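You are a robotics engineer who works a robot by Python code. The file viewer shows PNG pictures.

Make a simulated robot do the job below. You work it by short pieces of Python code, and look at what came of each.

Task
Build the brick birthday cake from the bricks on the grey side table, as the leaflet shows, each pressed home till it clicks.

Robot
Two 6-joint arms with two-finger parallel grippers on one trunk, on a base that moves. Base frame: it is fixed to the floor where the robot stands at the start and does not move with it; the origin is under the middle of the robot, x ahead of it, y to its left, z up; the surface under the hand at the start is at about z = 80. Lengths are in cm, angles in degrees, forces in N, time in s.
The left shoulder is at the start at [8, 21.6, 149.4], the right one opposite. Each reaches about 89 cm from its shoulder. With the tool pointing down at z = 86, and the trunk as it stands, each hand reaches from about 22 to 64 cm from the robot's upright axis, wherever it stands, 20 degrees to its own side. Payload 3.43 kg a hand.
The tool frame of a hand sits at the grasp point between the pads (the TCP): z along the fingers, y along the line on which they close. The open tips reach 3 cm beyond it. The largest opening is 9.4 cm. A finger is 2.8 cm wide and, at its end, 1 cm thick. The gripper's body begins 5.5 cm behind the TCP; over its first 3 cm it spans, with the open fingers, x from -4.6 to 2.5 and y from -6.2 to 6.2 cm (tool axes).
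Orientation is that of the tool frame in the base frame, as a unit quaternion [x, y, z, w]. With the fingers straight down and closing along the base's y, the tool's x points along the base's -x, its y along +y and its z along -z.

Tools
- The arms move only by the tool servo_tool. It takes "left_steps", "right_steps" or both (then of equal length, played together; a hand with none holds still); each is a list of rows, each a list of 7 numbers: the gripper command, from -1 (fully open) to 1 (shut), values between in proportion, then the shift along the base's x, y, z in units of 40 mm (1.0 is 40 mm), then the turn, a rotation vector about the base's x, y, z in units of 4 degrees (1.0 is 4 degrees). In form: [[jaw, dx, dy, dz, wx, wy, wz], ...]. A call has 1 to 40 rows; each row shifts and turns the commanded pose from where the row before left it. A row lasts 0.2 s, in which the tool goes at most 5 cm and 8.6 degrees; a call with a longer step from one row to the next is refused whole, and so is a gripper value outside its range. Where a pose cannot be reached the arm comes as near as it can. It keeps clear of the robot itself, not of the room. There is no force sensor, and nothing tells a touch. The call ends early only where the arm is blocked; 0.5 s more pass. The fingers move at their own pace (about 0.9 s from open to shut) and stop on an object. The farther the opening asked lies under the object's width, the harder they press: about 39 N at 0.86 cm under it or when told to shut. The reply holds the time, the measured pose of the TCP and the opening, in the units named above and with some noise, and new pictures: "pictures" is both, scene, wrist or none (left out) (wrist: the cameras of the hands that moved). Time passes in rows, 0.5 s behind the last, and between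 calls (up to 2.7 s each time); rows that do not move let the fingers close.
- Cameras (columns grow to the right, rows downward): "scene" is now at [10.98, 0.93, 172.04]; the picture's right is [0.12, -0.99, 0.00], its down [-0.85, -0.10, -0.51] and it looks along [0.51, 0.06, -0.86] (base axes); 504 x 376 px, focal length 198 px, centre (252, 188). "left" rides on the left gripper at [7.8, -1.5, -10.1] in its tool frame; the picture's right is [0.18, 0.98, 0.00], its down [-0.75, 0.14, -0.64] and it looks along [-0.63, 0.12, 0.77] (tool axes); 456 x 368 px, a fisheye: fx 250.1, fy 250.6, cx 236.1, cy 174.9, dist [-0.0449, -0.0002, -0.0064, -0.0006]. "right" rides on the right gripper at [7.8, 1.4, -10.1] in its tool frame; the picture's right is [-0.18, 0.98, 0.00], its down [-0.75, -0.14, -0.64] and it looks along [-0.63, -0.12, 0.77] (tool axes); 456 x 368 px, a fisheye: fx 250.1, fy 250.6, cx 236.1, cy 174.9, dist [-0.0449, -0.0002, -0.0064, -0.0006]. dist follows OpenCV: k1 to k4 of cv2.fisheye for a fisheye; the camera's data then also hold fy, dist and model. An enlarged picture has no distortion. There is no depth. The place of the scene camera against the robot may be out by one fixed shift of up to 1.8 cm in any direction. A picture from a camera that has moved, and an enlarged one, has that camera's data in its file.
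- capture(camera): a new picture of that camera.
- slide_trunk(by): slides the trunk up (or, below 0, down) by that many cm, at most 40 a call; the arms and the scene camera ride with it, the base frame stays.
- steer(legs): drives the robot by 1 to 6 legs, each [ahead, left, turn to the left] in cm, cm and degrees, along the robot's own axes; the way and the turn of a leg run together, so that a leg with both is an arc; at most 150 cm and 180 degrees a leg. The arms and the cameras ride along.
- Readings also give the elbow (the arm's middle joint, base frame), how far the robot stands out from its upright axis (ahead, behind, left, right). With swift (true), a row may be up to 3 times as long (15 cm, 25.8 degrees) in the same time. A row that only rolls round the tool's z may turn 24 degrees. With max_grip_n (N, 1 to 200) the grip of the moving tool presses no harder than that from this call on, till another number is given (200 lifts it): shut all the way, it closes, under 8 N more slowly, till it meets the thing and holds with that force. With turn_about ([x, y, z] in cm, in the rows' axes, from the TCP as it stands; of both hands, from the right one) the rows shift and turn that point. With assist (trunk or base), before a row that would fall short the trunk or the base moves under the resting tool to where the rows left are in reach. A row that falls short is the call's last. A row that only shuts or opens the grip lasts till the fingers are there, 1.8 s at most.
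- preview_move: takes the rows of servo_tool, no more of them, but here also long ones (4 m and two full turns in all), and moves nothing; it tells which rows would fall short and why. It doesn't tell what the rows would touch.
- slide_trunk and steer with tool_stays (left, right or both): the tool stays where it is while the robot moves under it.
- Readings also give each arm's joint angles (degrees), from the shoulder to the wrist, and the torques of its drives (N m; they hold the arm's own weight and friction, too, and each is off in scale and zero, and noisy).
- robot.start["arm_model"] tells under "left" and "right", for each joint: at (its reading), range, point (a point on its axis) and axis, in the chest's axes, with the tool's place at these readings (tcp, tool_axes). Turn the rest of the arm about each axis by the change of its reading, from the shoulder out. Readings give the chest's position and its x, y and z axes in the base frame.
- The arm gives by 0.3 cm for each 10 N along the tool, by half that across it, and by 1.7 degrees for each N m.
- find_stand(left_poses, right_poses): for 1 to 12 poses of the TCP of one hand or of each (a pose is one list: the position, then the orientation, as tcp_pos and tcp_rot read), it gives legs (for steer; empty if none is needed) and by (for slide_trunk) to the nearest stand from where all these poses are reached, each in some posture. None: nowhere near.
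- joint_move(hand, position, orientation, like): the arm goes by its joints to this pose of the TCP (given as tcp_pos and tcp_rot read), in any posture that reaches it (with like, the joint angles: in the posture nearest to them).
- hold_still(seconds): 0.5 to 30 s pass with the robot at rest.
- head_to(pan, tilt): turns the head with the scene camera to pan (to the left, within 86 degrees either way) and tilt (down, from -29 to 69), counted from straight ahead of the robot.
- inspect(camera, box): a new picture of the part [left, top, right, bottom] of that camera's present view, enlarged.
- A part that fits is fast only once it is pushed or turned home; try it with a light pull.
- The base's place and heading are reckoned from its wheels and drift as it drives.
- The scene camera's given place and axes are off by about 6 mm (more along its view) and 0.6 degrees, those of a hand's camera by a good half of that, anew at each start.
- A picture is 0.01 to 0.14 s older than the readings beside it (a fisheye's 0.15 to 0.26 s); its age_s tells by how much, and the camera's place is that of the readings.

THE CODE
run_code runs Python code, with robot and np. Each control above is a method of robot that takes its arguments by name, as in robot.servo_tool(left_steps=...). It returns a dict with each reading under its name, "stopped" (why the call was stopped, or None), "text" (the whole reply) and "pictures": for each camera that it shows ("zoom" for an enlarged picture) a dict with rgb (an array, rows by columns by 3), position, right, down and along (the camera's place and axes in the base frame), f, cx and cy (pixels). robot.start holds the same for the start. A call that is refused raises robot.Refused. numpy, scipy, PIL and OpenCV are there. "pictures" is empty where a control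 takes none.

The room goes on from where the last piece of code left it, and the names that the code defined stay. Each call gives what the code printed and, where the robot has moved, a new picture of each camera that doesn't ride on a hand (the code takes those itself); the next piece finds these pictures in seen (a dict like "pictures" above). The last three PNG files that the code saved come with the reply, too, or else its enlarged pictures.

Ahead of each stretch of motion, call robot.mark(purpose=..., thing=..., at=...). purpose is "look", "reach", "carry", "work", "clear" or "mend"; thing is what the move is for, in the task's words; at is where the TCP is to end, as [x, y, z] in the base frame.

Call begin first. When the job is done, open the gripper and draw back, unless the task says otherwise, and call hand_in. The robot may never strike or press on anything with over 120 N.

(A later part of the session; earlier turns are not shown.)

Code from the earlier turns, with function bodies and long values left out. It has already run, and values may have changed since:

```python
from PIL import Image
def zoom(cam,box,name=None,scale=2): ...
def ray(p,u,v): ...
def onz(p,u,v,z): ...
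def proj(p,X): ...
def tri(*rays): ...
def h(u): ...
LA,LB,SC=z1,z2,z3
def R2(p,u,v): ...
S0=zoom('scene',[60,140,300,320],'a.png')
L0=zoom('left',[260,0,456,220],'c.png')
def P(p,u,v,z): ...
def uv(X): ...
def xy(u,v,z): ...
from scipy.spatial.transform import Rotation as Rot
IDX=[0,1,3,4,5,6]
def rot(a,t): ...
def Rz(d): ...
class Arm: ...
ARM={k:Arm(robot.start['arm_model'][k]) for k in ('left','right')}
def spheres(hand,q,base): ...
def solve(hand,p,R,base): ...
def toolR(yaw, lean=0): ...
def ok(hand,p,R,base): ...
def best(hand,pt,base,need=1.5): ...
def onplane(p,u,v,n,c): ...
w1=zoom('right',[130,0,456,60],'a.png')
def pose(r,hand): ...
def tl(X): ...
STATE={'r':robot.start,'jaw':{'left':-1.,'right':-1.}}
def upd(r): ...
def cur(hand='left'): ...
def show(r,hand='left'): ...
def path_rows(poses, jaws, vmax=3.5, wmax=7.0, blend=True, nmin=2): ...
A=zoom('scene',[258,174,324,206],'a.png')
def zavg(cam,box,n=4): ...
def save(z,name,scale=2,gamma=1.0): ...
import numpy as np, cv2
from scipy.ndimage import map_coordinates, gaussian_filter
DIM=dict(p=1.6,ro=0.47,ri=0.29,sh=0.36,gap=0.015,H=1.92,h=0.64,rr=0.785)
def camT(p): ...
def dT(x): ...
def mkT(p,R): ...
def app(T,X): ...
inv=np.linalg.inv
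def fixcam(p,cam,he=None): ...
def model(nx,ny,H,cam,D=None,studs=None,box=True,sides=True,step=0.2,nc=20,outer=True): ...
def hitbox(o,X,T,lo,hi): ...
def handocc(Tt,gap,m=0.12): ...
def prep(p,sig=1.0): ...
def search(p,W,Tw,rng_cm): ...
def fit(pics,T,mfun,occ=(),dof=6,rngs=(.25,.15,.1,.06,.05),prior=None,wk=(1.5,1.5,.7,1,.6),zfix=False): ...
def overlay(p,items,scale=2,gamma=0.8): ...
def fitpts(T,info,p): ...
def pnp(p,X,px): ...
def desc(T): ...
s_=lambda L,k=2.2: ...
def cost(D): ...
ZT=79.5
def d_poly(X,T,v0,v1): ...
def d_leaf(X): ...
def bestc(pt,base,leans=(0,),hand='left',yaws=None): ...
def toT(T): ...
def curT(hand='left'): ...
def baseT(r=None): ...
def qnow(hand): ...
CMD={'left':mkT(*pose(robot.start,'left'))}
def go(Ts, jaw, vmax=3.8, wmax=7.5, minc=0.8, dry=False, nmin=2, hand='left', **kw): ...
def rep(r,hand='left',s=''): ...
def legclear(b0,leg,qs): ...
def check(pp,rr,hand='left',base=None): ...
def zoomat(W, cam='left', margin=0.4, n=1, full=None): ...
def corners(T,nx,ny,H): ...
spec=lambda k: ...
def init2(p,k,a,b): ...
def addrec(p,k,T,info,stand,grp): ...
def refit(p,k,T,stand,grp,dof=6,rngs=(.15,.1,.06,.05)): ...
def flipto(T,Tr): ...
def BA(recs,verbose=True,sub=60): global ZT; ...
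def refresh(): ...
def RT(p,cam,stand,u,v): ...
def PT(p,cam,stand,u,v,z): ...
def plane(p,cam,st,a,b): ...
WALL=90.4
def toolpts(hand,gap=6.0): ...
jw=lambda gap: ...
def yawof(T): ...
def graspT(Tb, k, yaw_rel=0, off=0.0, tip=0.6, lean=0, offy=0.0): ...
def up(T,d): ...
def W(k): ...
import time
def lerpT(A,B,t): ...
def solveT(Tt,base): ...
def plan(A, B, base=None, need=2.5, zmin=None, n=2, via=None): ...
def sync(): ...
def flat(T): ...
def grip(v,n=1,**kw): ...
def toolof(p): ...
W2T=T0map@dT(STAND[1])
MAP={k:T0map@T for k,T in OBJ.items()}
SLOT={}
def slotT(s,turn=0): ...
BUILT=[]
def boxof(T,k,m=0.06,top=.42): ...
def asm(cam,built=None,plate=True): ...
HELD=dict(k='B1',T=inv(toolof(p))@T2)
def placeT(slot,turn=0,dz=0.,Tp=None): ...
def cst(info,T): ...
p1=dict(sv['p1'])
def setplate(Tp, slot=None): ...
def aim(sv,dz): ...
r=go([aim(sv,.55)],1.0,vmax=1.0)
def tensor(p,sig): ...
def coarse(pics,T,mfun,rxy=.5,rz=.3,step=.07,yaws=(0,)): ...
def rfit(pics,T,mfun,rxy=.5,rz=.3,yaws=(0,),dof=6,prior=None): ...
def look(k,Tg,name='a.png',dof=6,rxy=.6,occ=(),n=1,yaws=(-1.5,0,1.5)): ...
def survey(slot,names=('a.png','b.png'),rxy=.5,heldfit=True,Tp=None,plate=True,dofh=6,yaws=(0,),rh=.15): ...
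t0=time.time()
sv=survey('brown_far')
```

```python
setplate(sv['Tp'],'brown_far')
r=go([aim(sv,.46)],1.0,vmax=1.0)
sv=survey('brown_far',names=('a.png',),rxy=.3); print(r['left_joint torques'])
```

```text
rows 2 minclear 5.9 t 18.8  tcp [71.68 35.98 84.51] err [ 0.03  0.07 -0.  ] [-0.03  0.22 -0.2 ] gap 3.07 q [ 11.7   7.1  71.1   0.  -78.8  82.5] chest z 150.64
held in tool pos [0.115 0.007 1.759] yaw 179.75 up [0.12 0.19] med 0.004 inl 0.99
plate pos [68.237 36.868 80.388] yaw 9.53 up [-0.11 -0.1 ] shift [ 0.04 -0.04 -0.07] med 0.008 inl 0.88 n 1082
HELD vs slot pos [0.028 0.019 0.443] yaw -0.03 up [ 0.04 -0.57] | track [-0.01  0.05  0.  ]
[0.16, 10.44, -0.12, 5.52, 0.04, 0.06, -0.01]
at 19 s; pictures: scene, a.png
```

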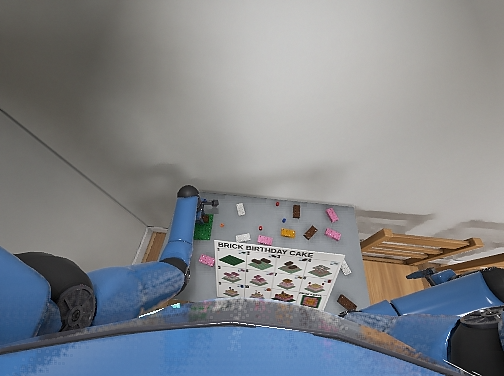

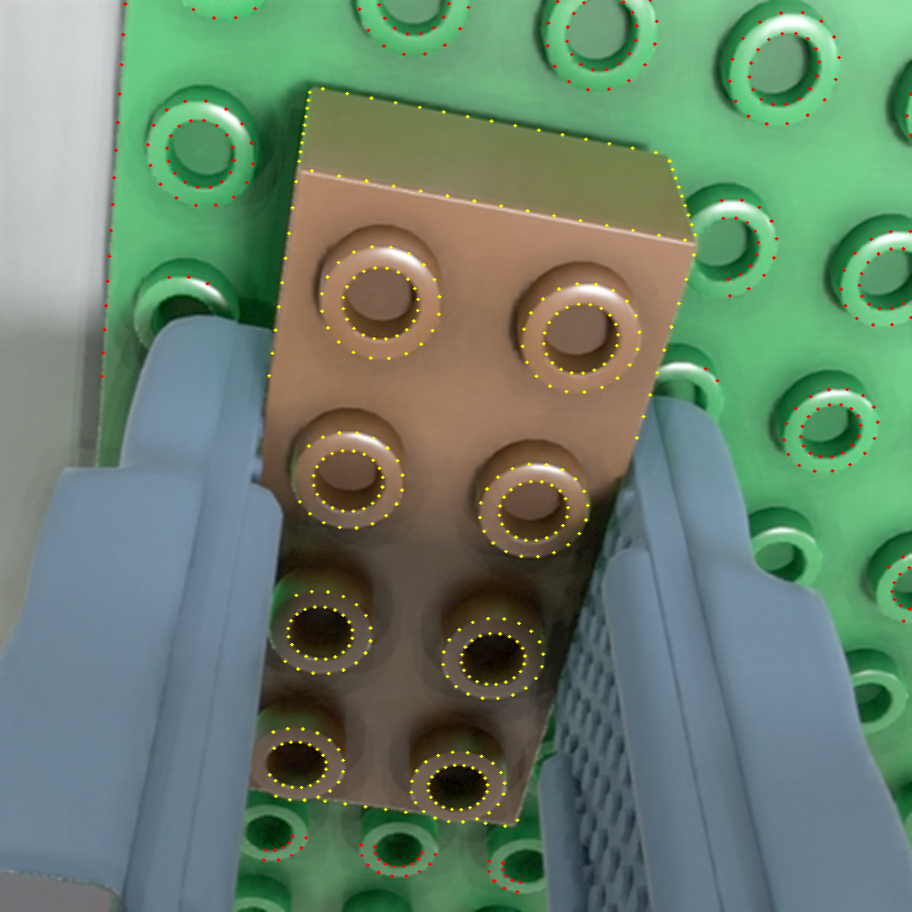

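```python
setplate(sv['Tp'],'brown_far')
robot.mark(purpose='work',thing='brown brick',at=list(up(CMD['left'],-.45)[:3,3]))
C0=CMD['left'].copy()
C=up(C0,-.95); C[:3,:3]=Rot.from_rotvec(np.radians([0,-.3,0])).as_matrix()@C[:3,:3]
r=go([C],1.0,vmax=.35)
sv=survey('brown_far',names=('a.png',),rxy=.3); print(r['left_joint torques'])
```

```text
rows 4 minclear 5.9 t 19.7  tcp [71.65 35.9  84.45] err [ 0.   -0.01  0.89] [ 0.11 -0.2  -0.04] gap 3.07 q [ 11.7   7.2  70.4   0.2 -77.7  82.5] chest z 150.7
held in tool pos [0.13  0.005 1.737] yaw 179.74 up [-0.11  0.11] med 0.004 inl 0.96
plate pos [68.162 36.765 80.406] yaw 9.55 up [-0.74  0.12] shift [-0.07 -0.1   0.01] med 0.008 inl 0.88 n 1086
HELD vs slot pos [-0.002 -0.022  0.306] yaw 0.07 up [ 0.1 -0.5] | track [-0.09 -0.05  0.85]
[-0.94, 5.75, -0.15, 2.09, 0.74, 1.11, -0.07]
at 20 s; pictures: scene, a.png
```

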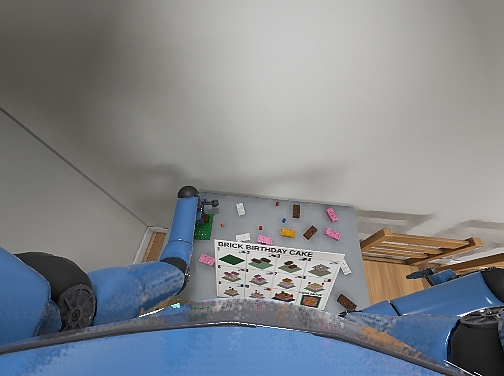

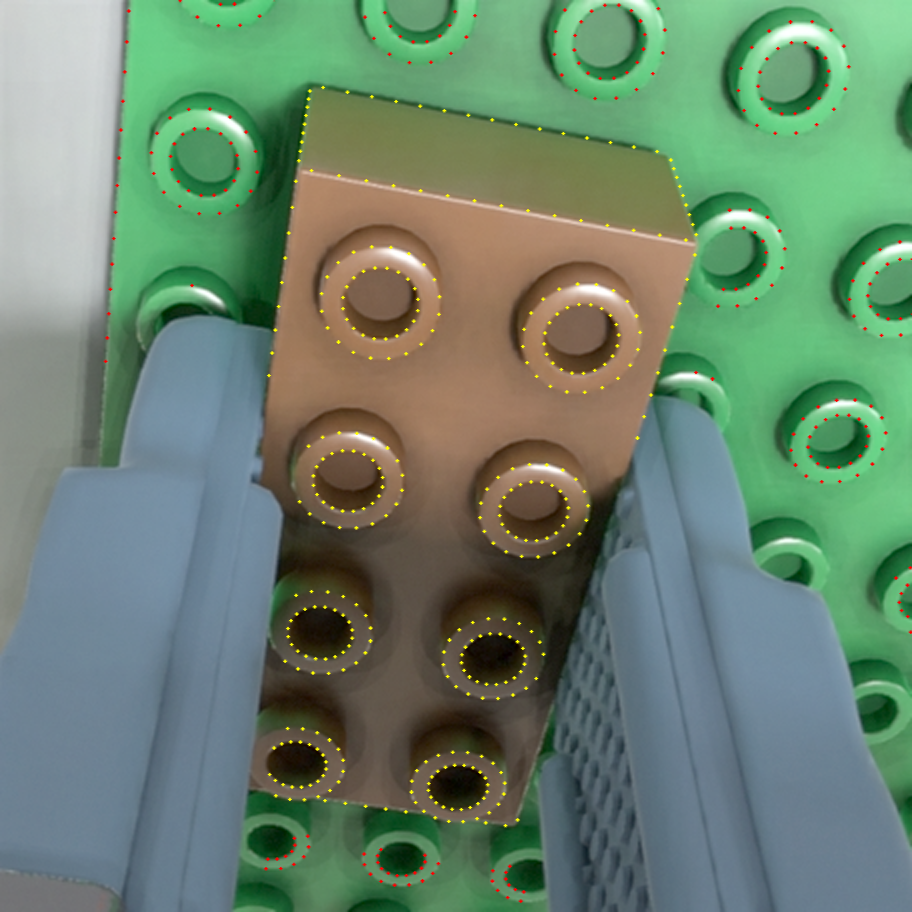

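```python
def jac(q):
    p,R,pts,ax=ARM['left'].fk(q); return np.array([np.r_[np.cross(a,(p-c)/100),a] for a,c in zip(ax,pts)])
def tq(r=None): return np.array((r or STATE['r'])['left_joint torques'])[IDX]
def force(t0):
    J=jac(qnow('left')); d=tq()-t0; F=np.linalg.lstsq(J[:,:3],d,rcond=None)[0]; return F.round(1)
TQ0=np.array([.1,10.3,6.4,0,.07,-.05]); print(force(TQ0),np.linalg.solve(jac(qnow('left')),tq()-TQ0))
r=go([up(CMD['left'],-.9)],1.0,vmax=.35)
sv=survey('brown_far',names=('a.png',),rxy=.3); print(r['left_joint torques'],force(TQ0))
```

```text
[  4.9  -2.  -19.2] [  4.189  -1.854 -18.991  -0.167  -0.312  -0.018]
rows 4 minclear 5.8 t 20.7  tcp [71.63 36.02 84.09] err [-0.02  0.11  1.43] [ 0.26 -0.03 -0.13] gap 3.07 q [ 11.7   7.7  68.9   0.  -76.9  82.5] chest z 150.6
held in tool pos [0.118 0.008 1.755] yaw 179.78 up [0.09 0.19] med 0.004 inl 0.99
plate pos [68.266 36.873 80.61 ] yaw 9.50 up [-0.17 -0.2 ] shift [0.03 0.01 0.22] med 0.008 inl 0.88 n 1124
HELD vs slot pos [ 0.012 -0.006 -0.007] yaw 0.05 up [-0.04  0.05] | track [0.02 0.03 1.62]
[-0.06, 2.85, -0.02, -1.31, 0.18, 1.73, 0.12] [  8.4   1.2 -34.3]
at 21 s; pictures: scene, a.png
```

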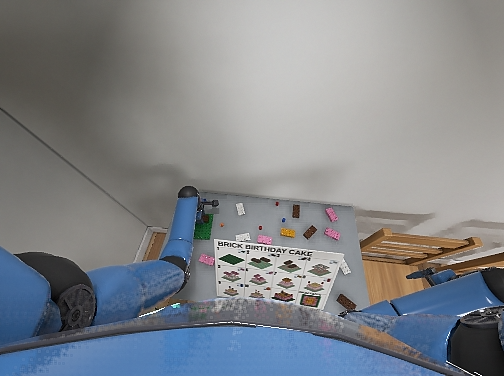

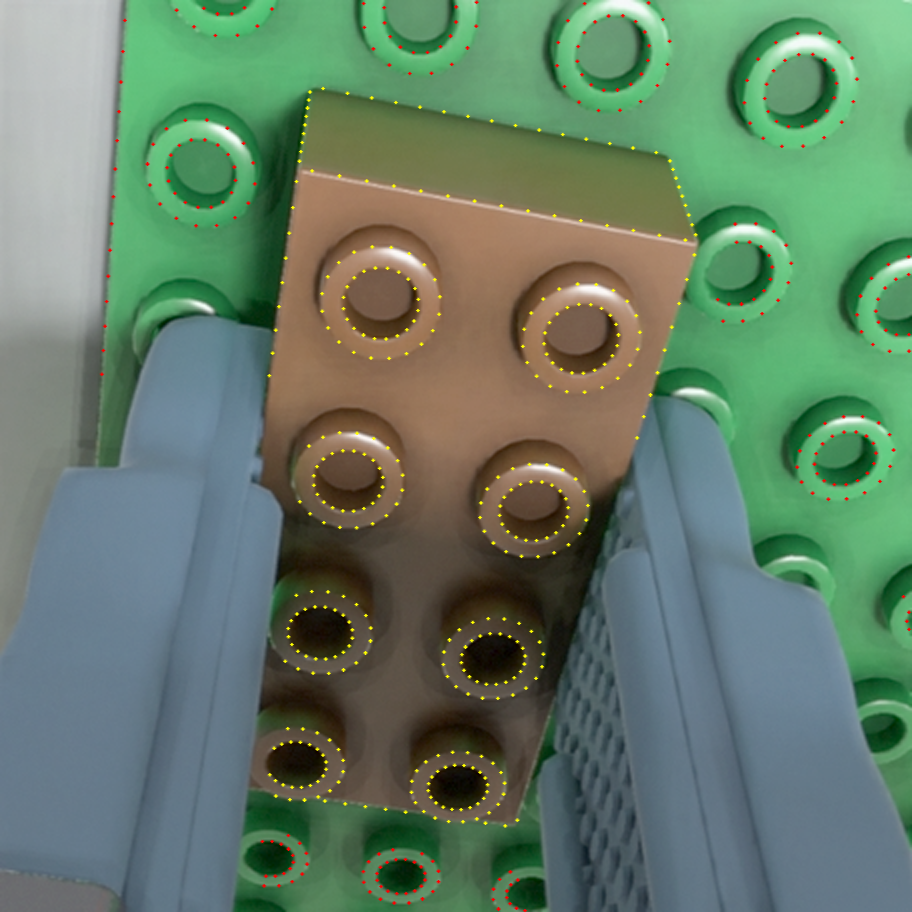

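```python
r=go([up(CMD['left'],1.85-.44+.28)],1.0,vmax=.8)
sv=survey('brown_far',names=('a.png',),rxy=.3); print(r['left_joint torques'],force(TQ0))
```

```text
rows 4 minclear 5.8 t 22.0  tcp [71.65 36.   84.51] err [0.   0.09 0.16] [-0.29 -0.31 -0.29] gap 3.07 q [ 11.9   6.8  71.2   0.5 -78.   82.2] chest z 150.63
held in tool pos [0.119 0.006 1.753] yaw 179.77 up [0.09 0.18] med 0.004 inl 0.99
plate pos [68.296 36.88  80.658] yaw 9.41 up [-0.28  0.37] shift [0.06 0.02 0.26] med 0.007 inl 0.91 n 1126
HELD vs slot pos [ 0.008 -0.007  0.002] yaw 0.06 up [-0.05  0.09] | track [0.04 0.07 0.  ]
[0.54, 10.74, -0.45, 6.73, -0.12, 0.06, 0.03] [-0.2  1.   1.1]
at 22 s; pictures: scene, a.png
```

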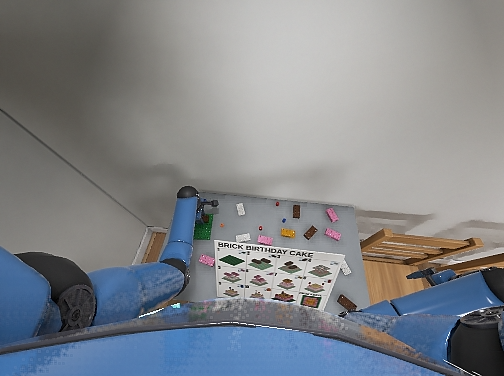

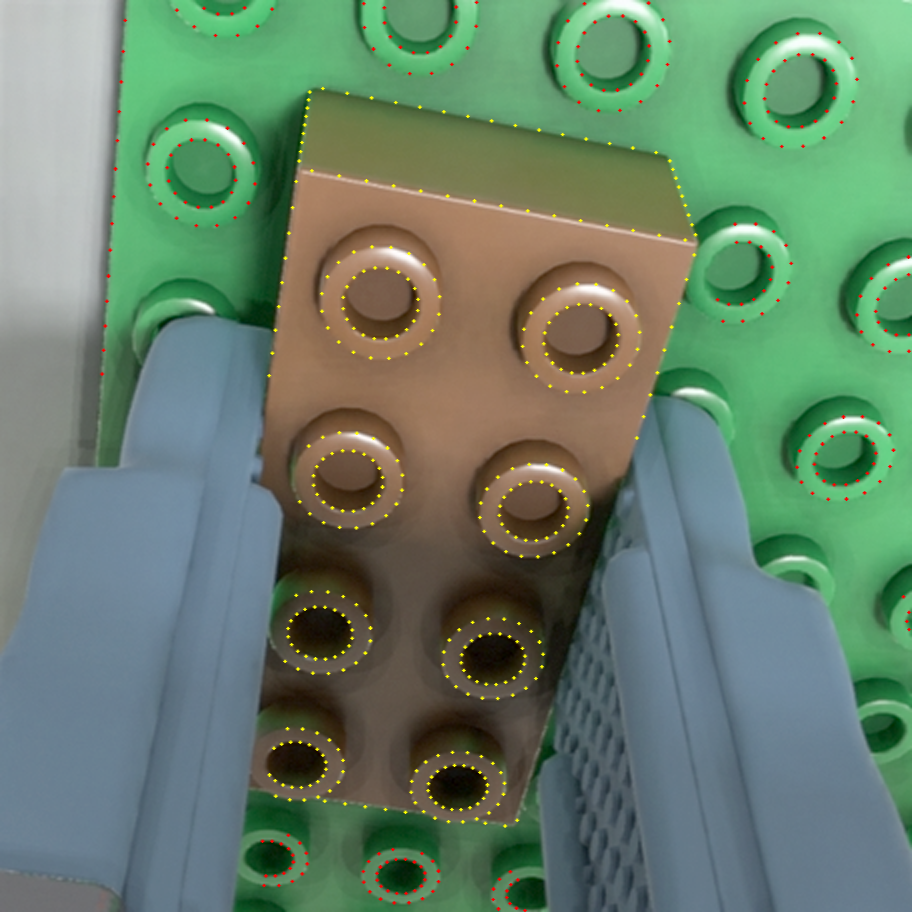

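```python
robot.mark(purpose='clear',thing='brown brick',at=list(up(CMD['left'],3)[:3,3]))
r=go([up(CMD['left'],-.3)],1.0,vmax=.5,nmin=1)
r=grip(jw(5.0))
BUILT.append('brown_far')
def locate(name='a.png',rxy=.5,yaws=(-1,0,1),held=False):
    f=robot.capture(camera='left')['pictures']['left']; Tt=toolof(f); Tp=W('plate'); zt=max([0]+[SLOT[s][3] for s in BUILT])
    p2=zoomat(np.vstack([corners(Tp,8,8,.64),corners(up(Tp,zt),6,6,0)]),margin=.3,full=f); p2['occ']=handocc(Tt,STATE['r']['left_finger_gap'])
    Tp2,i2=rfit([p2],Tp,asm,rxy=rxy,yaws=yaws); print('plate',desc(Tp2),'shift',(Tp2[:3,3]-Tp[:3,3]).round(2),'med %.3f inl %.2f n %d'%(i2['med'],i2['inl'],i2['n']))
    if name: Image.fromarray(overlay(p2,[(fitpts(Tp2,i2,p2),(255,0,0))],2,.65)).save(name)
    return Tp2,i2,p2
Tp2,i2,p2=locate(); setplate(Tp2)
MAP['OL']=mkT([83.0,37.5,ZT+1.92],Rz(97)); MAP['fL']=mkT([50.7,40.0,ZT+.64],np.eye(3))
def bestg(k,base,leans=(0,),yr=(0,180),offs=(0,)):
    b=(-99,)
    for L in leans:
        for y in yr:
            for o in offs:
                G=graspT(MAP[k],k,y,o,.5,L); c=99
                for T in (G,up(G,3.5)):
                    q,jm,cc=solveT(T,base); c=min(c,cc if jm>2 else -99)
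                if c>b[0]+.3: b=(round(float(c),1),L,y,o)
    return b
def platec(base):
    c=99
    for s,yw in (('brown_near',90),('brown_right',0),('brown_left',0)):
        T=MAP['plate']@slotT(s); T=mkT(T[:3,3]+[0,0,2],toolR(yw+4.5))
        for dz in(0,4.5):
            q,jm,cc=solveT(up(T,dz),base); c=min(c,cc if jm>2 else -99)
    return round(float(c),1)
t0=time.time(); out_=[]
for bu in (26,29,32,35,38):
    for bv in (-6,-3,0,3,6):
        for hd in (10,0,-10,-20,-30):
            b=[bu,bv,hd,150.65]; pc=platec(b)
            if pc<1: continue
            o={k:bestg(k,b,leans=(0,10,-10),yr=(0,180),offs=(0,))[:2] for k in('B2','B4','B3')}
            if max(v[0] for v in o.values())>1.5: sh=Rz(hd)@[8,21.55,0]; print(b[:3],'sh',(sh[:2]+b[:2]).round(1),pc,o)
print(time.time()-t0)
```

```text
rows 2 minclear 6.0 t 22.7  tcp [71.79 35.99 84.1 ] err [0.14 0.08 0.05] [ 0.02 -0.13 -0.13] gap 3.07 q [ 11.7   7.   70.3   0.1 -77.4  82.5] chest z 150.64
grip t 23.5  tcp [71.79 35.99 84.03] err [ 0.14  0.08 -0.02] [ 0.02 -0.13 -0.13] gap 4.99 q [ 11.7   7.   70.3   0.1 -77.3  82.5] chest z 150.64
plate pos [68.378 36.902 80.381] yaw 9.51 up [-0.08 -0.12] shift [ 0.15  0.04 -0.01] med 0.010 inl 0.84 n 1219
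[26, -6, -10] sh [37.6 13.8] 1.9 {'B2': (-99,), 'B4': (-0.1, 10), 'B3': (1.9, -10)}
[26, -3, -10] sh [37.6 16.8] 3.1 {'B2': (-99,), 'B4': (1.6, 10), 'B3': (-99,)}
[26, -3, -20] sh [40.9 14.5] 1.6 {'B2': (3.4, 10), 'B4': (2.9, 0), 'B3': (1.9, -10)}
[26, 0, -30] sh [43.7 14.7] 1.0 {'B2': (3.4, 10), 'B4': (2.1, 0), 'B3': (1.9, -10)}
[26, 3, -30] sh [43.7 17.7] 2.5 {'B2': (3.4, 10), 'B4': (0.3, 10), 'B3': (-99,)}
[26, 6, -30] sh [43.7 20.7] 4.0 {'B2': (-99,), 'B4': (2.0, 10), 'B3': (-99,)}
[29, -6, 0] sh [37.  15.6] 2.7 {'B2': (-99,), 'B4': (1.0, 10), 'B3': (1.9, -10)}
[29, -6, -10] sh [40.6 13.8] 1.3 {'B2': (3.4, 10), 'B4': (2.6, 0), 'B3': (3.5, 0)}
[29, -3, -10] sh [40.6 16.8] 2.7 {'B2': (-99,), 'B4': (0.5, 10), 'B3': (1.9, -10)}
[29, 0, -20] sh [43.9 17.5] 2.4 {'B2': (3.4, 10), 'B4': (0.3, 10), 'B3': (-99,)}
[29, 3, -20] sh [43.9 20.5] 3.9 {'B2': (-99,), 'B4': (1.8, 10), 'B3': (-99,)}
[29, 3, -30] sh [46.7 17.7] 1.9 {'B2': (3.4, 10), 'B4': (3.0, 0), 'B3': (-99,)}
[29, 6, -30] sh [46.7 20.7] 3.6 {'B2': (3.4, 10), 'B4': (1.5, 10), 'B3': (-99,)}
[32, -6, 0] sh [40.  15.6] 2.2 {'B2': (-99,), 'B4': (0.0, 10), 'B3': (1.9, -10)}
[32, -3, 0] sh [40.  18.6] 3.5 {'B2': (-99,), 'B4': (1.7, 10), 'B3': (-99,)}
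[32, -3, -10] sh [43.6 16.8] 2.1 {'B2': (3.4, 10), 'B4': (3.2, 0), 'B3': (1.9, -10)}
[32, 0, -20] sh [46.9 17.5] 1.8 {'B2': (3.4, 10), 'B4': (2.9, 0), 'B3': (-99,)}
[32, 3, -20] sh [46.9 20.5] 3.5 {'B2': (3.4, 10), 'B4': (1.4, 10), 'B3': (-99,)}
[32, 3, -30] sh [49.7 17.7] 1.2 {'B2': (3.4, 10), 'B4': (2.8, 0), 'B3': (-99,)}
[32, 6, -20] sh [46.9 23.5] 5.1 {'B2': (-99,), 'B4': (3.0, 10), 'B3': (-99,)}
[32, 6, -30] sh [49.7 20.7] 3.1 {'B2': (3.4, 10), 'B4': (4.3, 0), 'B3': (-99,)}
[35, -6, 10] sh [39.1 16.6] 2.8 {'B2': (-99,), 'B4': (0.8, 10), 'B3': (1.9, -10)}
[35, -6, 0] sh [43.  15.6] 1.6 {'B2': (3.4, 10), 'B4': (2.7, 0), 'B3': (1.9, -10)}
[35, -3, -10] sh [46.6 16.8] 1.5 {'B2': (3.4, 10), 'B4': (2.6, 0), 'B3': (1.9, -10)}
[35, 0, -10] sh [46.6 19.8] 3.2 {'B2': (3.4, 10), 'B4': (1.1, 10), 'B3': (-99,)}
[35, 0, -20] sh [49.9 17.5] 1.1 {'B2': (3.4, 10), 'B4': (2.7, 0), 'B3': (-99,)}
[35, 3, -10] sh [46.6 22.8] 4.7 {'B2': (-99,), 'B4': (2.7, 10), 'B3': (-99,)}
[35, 3, -20] sh [49.9 20.5] 3.0 {'B2': (3.4, 10), 'B4': (4.2, 0), 'B3': (-99,)}
[35, 6, -20] sh [49.9 23.5] 4.8 {'B2': (3.4, 10), 'B4': (2.6, 10), 'B3': (-99,)}
[35, 6, -30] sh [52.7 20.7] 2.5 {'B2': (3.4, 10), 'B4': (4.2, 0), 'B3': (-99,)}
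[38, -6, 10] sh [42.1 16.6] 2.3 {'B2': (-99,), 'B4': (0.1, 10), 'B3': (1.9, -10)}
[38, -3, 10] sh [42.1 19.6] 3.7 {'B2': (-99,), 'B4': (1.7, 10), 'B3': (-99,)}
[38, -3, 0] sh [46.  18.6] 2.6 {'B2': (3.4, 10), 'B4': (3.7, 0), 'B3': (-99,)}
[38, 0, 0] sh [46.  21.6] 4.1 {'B2': (-99,), 'B4': (2.0, 10), 'B3': (-99,)}
[38, 0, -10] sh [49.6 19.8] 2.6 {'B2': (3.4, 10), 'B4': (3.8, 0), 'B3': (-99,)}
[38, 3, -10] sh [49.6 22.8] 4.4 {'B2': (3.4, 10), 'B4': (2.3, 10), 'B3': (-99,)}
[38, 3, -20] sh [52.9 20.5] 2.3 {'B2': (3.4, 10), 'B4': (4.1, 0), 'B3': (-99,)}
[38, 6, -20] sh [52.9 23.5] 4.5 {'B2': (3.4, 10), 'B4': (2.6, 10), 'B3': (-99,)}
[38, 6, -30] sh [55.7 20.7] 1.6 {'B2': (3.4, 10), 'B4': (4.5, 0), 'B3': (-99,)}
2.9544460773468018
at 24 s; pictures: scene, a.png
```

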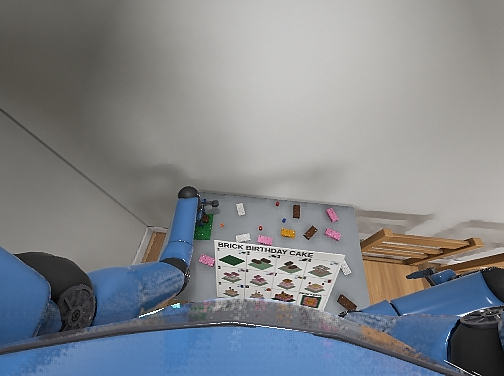

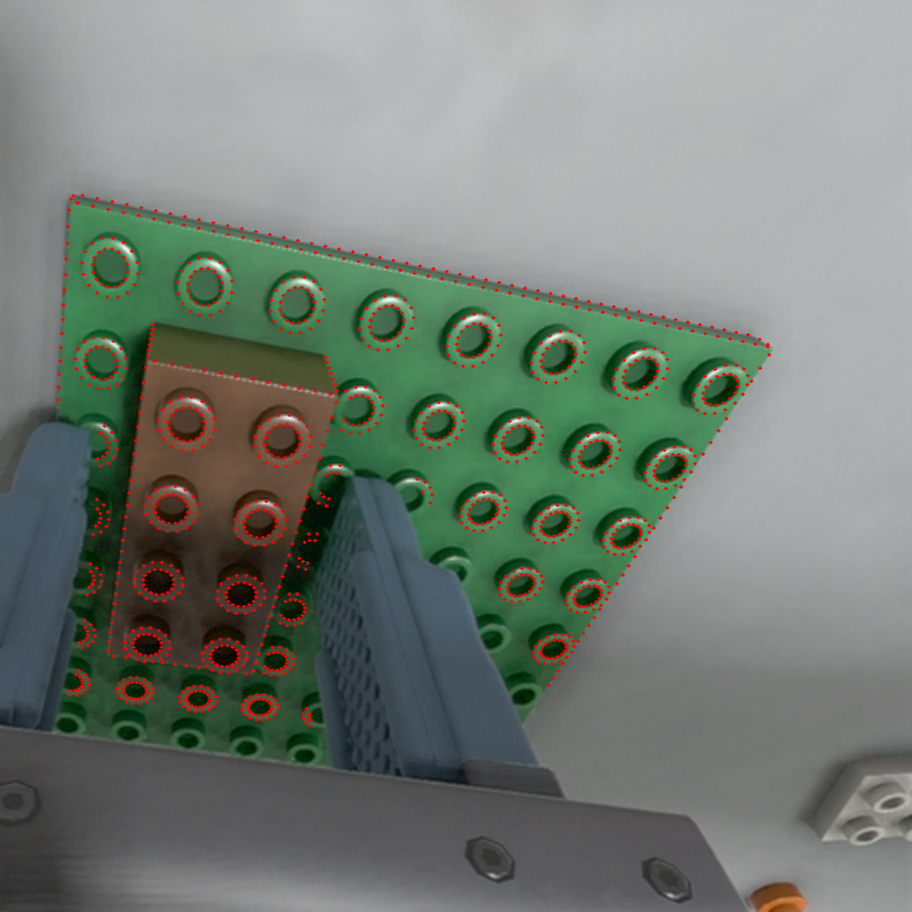

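```python
def base_from_sh(su,sv,hd): s=Rz(hd)@[7.97,21.55,0]; return [su-s[0],sv-s[1],hd,150.65]
FAM={'B2':((0,180),(0,)),'B4':((0,180),(1.6,-1.6)),'B3':((0,180),(1.6,-1.6)),'WB':((0,180),(1.6,-1.6)),'WL':((0,180),(1.6,-1.6)),'WH':((0,180),(1.6,-1.6)),'WR':((0,180),(1.6,-1.6)),
'PH':((0,180,90,270),(0,)),'PL':((0,180,90,270),(0,)),'PA':((0,180),(1.6,-1.6)),'PB':((0,180),(1.6,-1.6)),'OL':((0,180,90,270),(0,)),'OH':((0,180,90,270),(0,))}
for k in('rH','rB','bH','bL','fH','fL'): FAM[k]=(tuple(range(0,360,45)),(0,))
def minlean(k,b,need=2.):
    for L in range(0,41,5):
        o=bestg(k,b,leans=(L,-L) if L else (0,),yr=FAM[k][0],offs=FAM[k][1])
        if o[0]>=need: return o
    return None
SU=(30,34,38,42,46,50,54); SV=(26,22,18,14,10,5,0)
t0=time.time()
txt={}
for k in ['plate']+list(FAM):
    rows_=[]
    for sv_ in SV:
        row=''
        for su in SU:
            b=base_from_sh(su,sv_,-20)
            if k=='plate': row+='%4.0f'%max(platec(b),-9)
            else:
                o=minlean(k,b); row+='%4s'%('.' if o is None else o[1])
        rows_.append(row)
    txt[k]=rows_
ks=list(txt)
for i in range(0,len(ks),4):
    print('    '+' | '.join('%-28s'%k for k in ks[i:i+4]))
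    for j,sv_ in enumerate(SV): print('%3d '%sv_+' | '.join(txt[k][j] for k in ks[i:i+4]))
print(SU,time.time()-t0)
```

```text
plate                        | B2                           | B4                           | B3                          
 26    7   7   7   7   6   6   6 |    .   .   .   .   .  25  10 |    .   .   .   .   .  10   5 |    .   .   .   .   .   .   .
 22    6   5   5   5   4   4   3 |    .   .   .   .  15   5   5 |    .   .   .   .   5   0   0 |    .   .   .   .   .   .   .
 18    4   4   4   3   2   1   0 |    .   .   .  15   5   5   5 |    .   .   .  10   0   0   0 |    .   .   .   .   .   .   .
 14    3   3   2   1   0  -1  -2 |    .   .   .  10   5   5   5 |    .   .   0  -5   0   0   0 |    . -10   0   0   0   0   0
 10    2   1   0  -0  -2  -3  -2 |    .   .  10   5   5   5   5 |    .   .  -5  -5  -5   5   5 |    0   0   0   0   0   0   0
  5   -9   0  -1  -2  -3  -3  -2 |    .  15   5   5   .   .   . |    .   .  -5 -10 -10 -15  10 |    0   0   0   0   0   0   0
  0   -9  -9  -2  -2  -2  -2  -2 |    .  10   5   .   .   .   . |    .   5 -10 -15 -20 -20 -20 |    0   0   0   0   0   0   0
    WB                           | WL                           | WH                           | WR                          
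 26    .   0  -5  -5   .  -5   0 |    0   0   0   0   0   0  10 |   35  30  30  30  30  30  30 |    .   .   .   .   .   .   .
 22    .   0  -5   .   .   .   . |    0   0   0   0   0   0  15 |   35  35  35  35  35  35  35 |    .   .   .   .   .   .   .
 18    5  -5   .   .   .   .   . |    0   0   0   0   0   0   . |   40  40  40   .   .   .   . |    .   .   .   .   .   .   .
 14    5  -5   .   .   .   .   . |    0   0   0   0   0   0   . |    .   .   .   .   .   .   . |    .   .   .   .   .   .  15
 10    5  -5   .   .   .   .   . |    0   0   0   0   0   5   . |    .   .   .   .   .   .   . |    .   .   .   .  10  30  25
  5    5  -5   .   .   .   .   . |    0   0   0   0   0   5   . |    .   .   .   .   .   .   . |    .   5  10  15  15  20  25
  0   15   0  -5   .   .   .   . |    0   0   0   0   0   5   . |    .   .   .   .   .   .   . |    5   5  10  15  15  20  25
    PH                           | PL                           | PA                           | PB                          
 26    .   .   .  30  30  30  30 |    0   0   0   0   0   0   0 |    .   .   .   .   .   .   . |    .   .   .   .   .   .   .
 22    .   .   .   .  35  40  40 |    0   0   0   0   0   0   0 |    .   .   .   .   .   .   . |    .   .   .   .   .   .   .
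 18    .   .   .   .  40   .   . |    0   0   0   0   0   5   . |    .   .   .   .   .   .   . |    .   .   .   .   .   .  15
 14    .   .   .  40   .   .   . |    0   0   0   5   5  10   . |    .   .   .   .   .   .   . |    .   .   .   .   .  10   0
 10    .   .   .   .   .   .   . |    5   5   5   5  10   .   . |    .   .   .   .   .   .   . |    .   .   .   .   5   0   0
  5    .   .   .   .   .   .   . |    5   5  -5  10  10   .   . |    .   .   .   .   .   .   5 |    .   .   .   0   0   0   0
  0    .   .   .   .   .   .   . |    5  -5  10  10 -15   .   . |    .   .   .   .   5   5   5 |    .   .   0  15  20  25  25
    OL                           | OH                           | rH                           | rB                          
 26   15   5   0   0   0   0   0 |    .   .   .   0   5   5   5 |    .  15  15 -20 -20  20  20 |    .   .   .  25   .   .  25
 22   20   5   0   0   0   0   0 |    .   .   5  10  10  10  10 |    .  20 -20  20 -25 -25 -30 |    .   .  25   .   .   .   .
 18   25  10   0   0   0   0   0 |    .   .  10  15  15  15  15 |    .  15  20 -25  30 -30 -35 |    .   .   .   .   .   .   .
 14   30  15   5   0   0   0   0 |    .   .  15  20  20 -25 -25 |  -10  20 -25   .  35  40 -40 |    .   .   .   .   .   .   .
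 10    .  25  10   0   0   0   0 |    .   .  20 -25  25 -30 -30 |   15 -20 -25  35  40   .   . |    .   .   .   .   .   .   .
  5    .   .  25  10   0   0   0 |   10   . -25 -30 -30   .   . |    . -20 -25  40   .   .   . |    .   .   .   .   .   .   .
  0    .   .   .  25  15   5   0 |    . -20  25 -30   .   .   . |   20  25   .   .   .   .   . |    .   .   .   .   .   .   .
    bH                           | bL                           | fH                           | fL                          
 26    .   .   .   5   0   0   0 |   15  10  10  10  10  10  10 |    5   5   5   0   0   0   0 |    0   0   0   0   0   5  15
 22    .   .   5   0   0   0   0 |   20  10  10  10  10  10  10 |   10  10  10  10  10  10  10 |    0   0   0   0   0   5  20
 18    .  10   0  -5  -5  -5  -5 |   20  10  10  10  10  10   . |   10  15  15  20  25  35   . |    0   0   0   0   0   5  25
 14    .   5  -5   5 -10 -10 -10 |   25  10  10  10   .   .   . |   15  20  25  30  40   .   . |    0   0   0   0   0   5  25
 10    .   0   5 -10 -15 -15 -15 |    .  20  10  10   .   .   . |   15 -20 -25  35  40   .   . |    0   0   0   0   0   5  25
  5    5   5 -10 -15 -20 -20   . |    .  35  15  10  10   .   . |  -10  20 -25  25  35  35 -40 |    0   0   0   0   0  10  25
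  0    0 -10 -15 -20   .   .   . |    .   .   .  10  10  10  10 |   10  15  20 -25  25 -30 -30 |    0   0   0   0   0  10   .
(30, 34, 38, 42, 46, 50, 54) 106.5248613357544
at 24 s; pictures: none, as the robot has not moved
```

```python
def legto(b1,b0=None):
    b0=b0 or baseT(); d=Rz(-b0[2])[:2,:2]@(np.array(b1[:2])-b0[:2]); w=np.radians(b1[2]-b0[2])
    if abs(w)>1e-4: d=np.linalg.solve(np.array([[np.sin(w),np.cos(w)-1],[1-np.cos(w),np.sin(w)]])/w,d)
    return [float(d[0]),float(d[1]),float(b1[2]-b0[2])]
def arcbases(b0,leg,n=9):
    o=[]
    for t in np.linspace(0,1,n):
        w=np.radians(leg[2]); th=w*t
        d=np.array([[np.sin(th),np.cos(th)-1],[1-np.cos(th),np.sin(th)]])@np.array(leg[:2])/w if abs(w)>1e-4 else np.array(leg[:2])*t
        d=Rz(b0[2])[:2,:2]@d; o.append([b0[0]+d[0],b0[1]+d[1],b0[2]+leg[2]*t,b0[3]])
    return o
def staycheck(Tt,b1,b0=None):
    b0=b0 or baseT(); o=[]
    for b in arcbases(b0,legto(b1,b0)):
        q,jm,c=solveT(Tt,b); S=spheres('right',qnow('right'),b)
        o.append((jm,c,min((d_leaf(S[:,:3])-S[:,3]).min(),(WALL-S[:,0]-S[:,3]).min()),min(np.hypot(b[0]-41.5,b[1]-41),np.hypot(b[0]-41.5,b[1]+41))))
    return np.array(o).min(0)
def drive(b1,stay=True):
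    leg=legto(b1); A=curT()
    if stay: print('check',staycheck(toT(CMD['left']),b1)); assert staycheck(toT(CMD['left']),b1)[1]>1.5
    r=upd(robot.steer(legs=[leg],**({'tool_stays':'left'} if stay else {})))
    print('leg',np.round(leg,1),'t',r['time'],r['stopped'],'base',np.round(baseT(),2),'tool moved',(curT()[:3,3]-A[:3,3]).round(2),'q',qnow('left'))
    if r['stopped']: print(r['text'])
    f=robot.capture(camera='left')['pictures']['left']; T=lerpT(curT(),toolof(f),.5)
    CMD['left']=mkT(T[:3,3],CMD['left'][:3,:3] if stay else T[:3,:3]); return r
def TW(u,v,z,yaw,lean=0): return inv(W2T)@mkT([u,v,z],toolR(yaw,lean))
SB_=base_from_sh(50,21.3,-22); print(SB_)
St=TW(78,24,92,45,4)
print(staycheck(toT(St),SB_))
robot.mark(purpose='reach',thing='brown brick',at=list(W('B2')[:3,3]))
r=go([up(CMD['left'],3),St],[jw(5.3),jw(5.6)])
r=drive(SB_)
```

```text
[np.float64(34.5375725909898), np.float64(4.304802483610551), -22, 150.65]
[24.369  3.346 14.681 37.35 ]
rows 9 minclear 4.1 t 25.8  tcp [75.97 30.81 92.08] err [0.16 0.11 0.01] [-0.12  0.05  0.12] gap 5.57 q [  1.7   7.5  84.3  -2.7 -88.9  43.2] chest z 150.64
check [24.369  3.346 14.677 37.35 ]
leg [  4.7   5.1 -22.2] t 28.6 stopped in leg 1: the robot was blocked (the scanner: something stands in the base's way); the commanded pose is now the measured one base [ 29.99   1.17  -3.7  150.62] tool moved [-0.24  0.14 -0.14] q [  5.6   3.4  89.2  -2.6 -89.8  43.5]
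time: 28.6
left_tcp_pos: [75.73, 30.95, 91.94]
left_tcp_rot: [-0.423, 0.905, 0.014, 0.03]
left_finger_gap: 5.57
left_joint angles: [5.6, 3.4, 0.0, 89.2, -2.6, -89.8, 43.5]
left_joint torques: [0.08, 9.31, -0.7, 7.29, -0.11, 0.09, -0.05]
left_elbow: [43.21, 26.14, 114.6]
right_tcp_pos: [51.75, -47.08, 103.31]
right_tcp_rot: [0.537, 0.844, 0.002, -0.001]
right_finger_gap: 9.4
right_joint angles: [66.5, -2.8, 0.0, 116.9, 0.2, -114.2, -0.4]
right_joint torques: [-0.1, 7.34, 0.01, 6.74, 0.08, -0.06, -0.01]
right_elbow: [39.05, -19.53, 114.34]
trunk travel left (down, up): [-83.8, 0.2]
robot x, y, heading: [29.54, 3.85, 1.1]
stands out: [51.5, 37.1, 32.9, 56.4]
chest position: [29.87, 3.9, 150.67]
chest axes: [[0.9998, 0.0196, -0.0001], [-0.0196, 0.9998, 0.0001], [0.0001, -0.0001, 1.0]]
head pan, tilt: [6.6, 59.1]
stopped in leg 1: the robot was blocked (the scanner: something stands in the base's way); the commanded pose is now the measured one
at 29 s; pictures: scene
```

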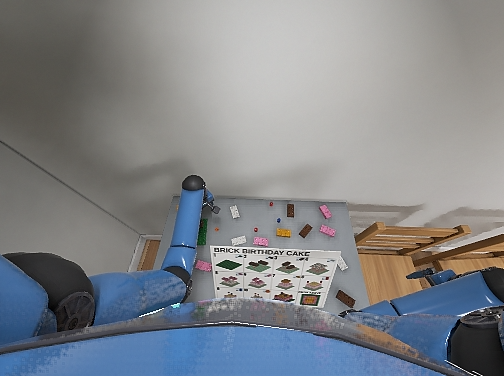

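```python
def line2(pl1,pl2,zs):
    return np.array([np.linalg.solve(np.array([pl1[0],pl2[0],[0,0,1]]),[pl1[1],pl2[1],z_]) for z_ in zs])
print('foot',PT(S0,'scene',0,597,517,0),PT(S0,'scene',0,608,505,0),PT(S0,'scene',0,584,514,0),PT(w1,'right',0,397,387,0),PT(w1,'right',0,398,404,0))
print(line2(plane(S0,'scene',0,(584,514),(512,447)),plane(w1,'right',0,(397,387),(560,346)),[0,15,30,60]))
print(line2(plane(S0,'scene',0,(608,500),(548,407)),plane(w1,'right',0,(397,387),(560,346)),[0,15,30,60]))
print('right leg',PT(A,'scene',0,0,0,0) if False else '')
save(S0['rgb'][190:280,235:325],'a.png',10)
save(seen['scene'],'c.png',2)
ims=[]
for p,cam in((w1,'right'),(LA,'left'),(L0,'left')):
    q=fixcam(p,cam); g=np.mgrid[-15:45:.15,45:-45:-.15]; Wd=np.stack([g[0][::-1],g[1],0*g[0]+12],-1); a=proj(q,Wd.reshape(-1,3)).reshape(*Wd.shape[:2],2).astype(np.float32)
    a[((Wd-q['position'])@q['along'])<=0]=-1
    im=cv2.remap(p['rgb'],a[...,0],a[...,1],cv2.INTER_LINEAR)
    for rr_ in(20,25,30,35): cv2.circle(im,(300,300),int(rr_/.15),(255,255,0),1)
    ims.append(im)
Image.fromarray(np.vstack(ims)).save('b.png')
```

```text
foot [42.074 41.302  0.   ] [44.338 39.479  0.   ] [42.585 43.916  0.   ] [41.38  39.779  0.   ] [44.615 40.31  -0.   ]
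[[41.624 42.654  0.   ]
 [41.579 42.338 15.   ]
 [41.534 42.023 30.   ]
 [41.444 41.391 60.   ]]
[[41.073 36.147  0.   ]
 [40.96  35.028 15.   ]
 [40.848 33.91  30.   ]
 [40.622 31.673 60.   ]]
right leg
at 29 s; pictures: a.png, c.png, b.png
```

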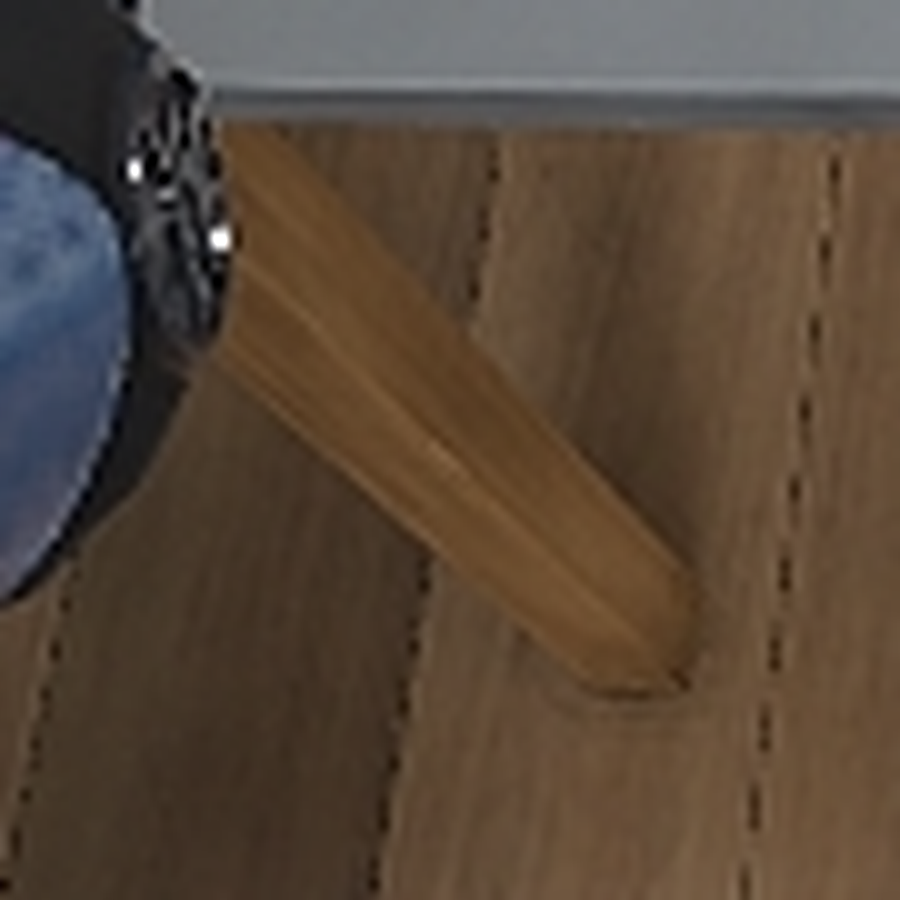

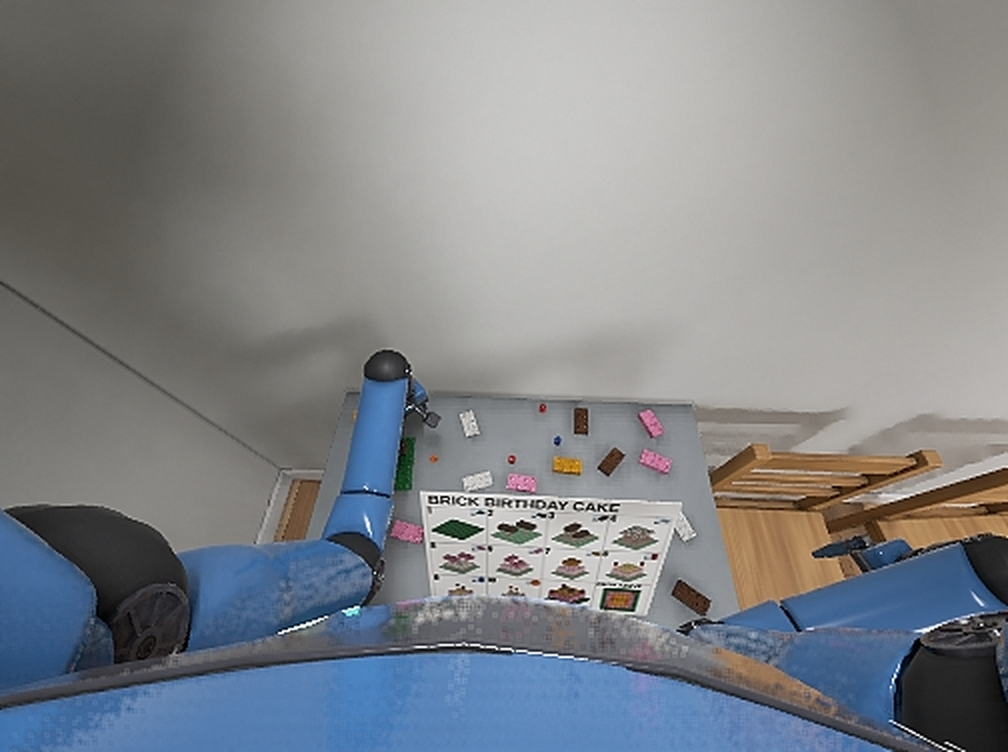

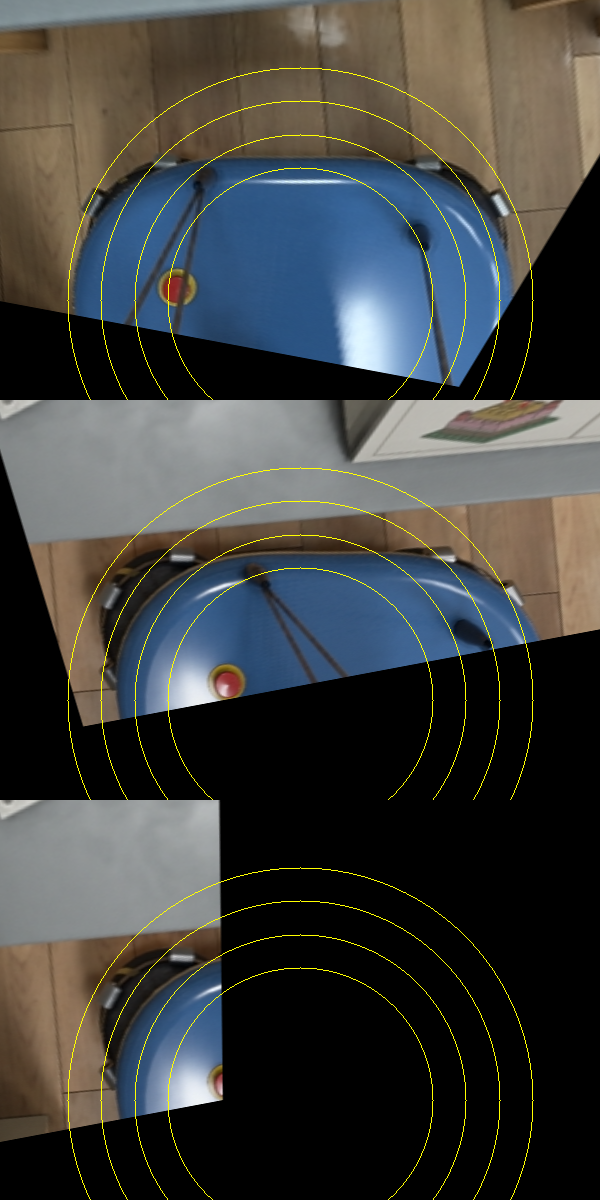

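```python
b1=[30.3,0,-23,150.65]
for k in('B2','B4','B3'): print(k,minlean(k,b1))
print(platec(b1))
robot.mark(purpose='reach',thing='brown brick',at=list(W('B2')[:3,3]))
r=drive(b1)
```

```text
B2 (2.6, 5, 0, 0)
B4 (4.0, 0, 0, 1.6)
B3 (2.7, -15, 0, -1.6)
1.5
check [25.066  1.296 15.682 41.459]
Traceback (most recent call last):
  File "code46", line 6, in <module>
    r=drive(b1)
  File "code44", line 21, in drive
    if stay: print('check',staycheck(toT(CMD['left']),b1)); assert staycheck(toT(CMD['left']),b1)[1]>1.5
                                                                   ^^^^^^^^^^^^^^^^^^^^^^^^^^^^^^^^^^^^^
AssertionError
at 29 s; pictures: none, as the robot has not moved
```

```python
for hd in(-18,-20,-21.5):
    b1=[30.3,0,hd,150.65]; print(hd,[minlean(k,b1) for k in('B2','B4')],platec(b1),staycheck(toT(CMD['left']),b1))
b1=[30.3,0,-20.5,150.65]
r=drive(b1)
```

```text
-18 [(3.4, 10, 0, 0), (2.3, 0, 0, -1.6)] 2.6 [25.085  1.924 15.682 41.459]
-20 [(2.6, 5, 0, 0), (2.0, 0, 0, -1.6)] 2.2 [25.076  1.669 15.682 41.459]
-21.5 [(2.6, 5, 0, 0), (3.3, 5, 180, 1.6)] 1.9 [25.071  1.481 15.682 41.459]
check [25.076  1.606 15.682 41.459]
leg [  0.6  -1.1 -16.8] t 30.9 stopped in leg 1: the robot was blocked (the scanner: something stands in the base's way); the commanded pose is now the measured one base [ 29.91   1.07  -5.2  150.43] tool moved [-0.03  0.16  0.06] q [  7.7   2.5  90.3  -2.5 -90.   42.6]
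time: 30.9
left_tcp_pos: [75.7, 31.11, 92.0]
left_tcp_rot: [-0.422, 0.906, 0.013, 0.03]
left_finger_gap: 5.57
left_joint angles: [7.7, 2.5, 0.0, 90.3, -2.5, -90.0, 42.6]
left_joint torques: [-0.33, 9.28, 0.18, 6.42, -0.05, 0.09, -0.07]
left_elbow: [42.95, 25.97, 114.28]
right_tcp_pos: [50.45, -47.54, 103.36]
right_tcp_rot: [0.547, 0.837, 0.002, -0.002]
right_finger_gap: 9.4
right_joint angles: [66.5, -2.8, 0.0, 116.9, 0.2, -114.2, -0.4]
right_joint torques: [-0.2, 7.12, -0.2, 6.61, 0.07, -0.11, 0.08]
right_elbow: [38.53, -19.72, 114.59]
trunk travel left (down, up): [-83.8, 0.2]
robot x, y, heading: [29.77, 3.83, -0.6]
stands out: [50.8, 37.4, 33.4, 56.4]
chest position: [29.8, 3.79, 150.48]
chest axes: [[1.0, -0.0066, -0.0001], [0.0066, 1.0, 0.0], [0.0001, 0.0, 1.0]]
head pan, tilt: [6.6, 59.1]
stopped in leg 1: the robot was blocked (the scanner: something stands in the base's way); the commanded pose is now the measured one
at 31 s; pictures: scene
```

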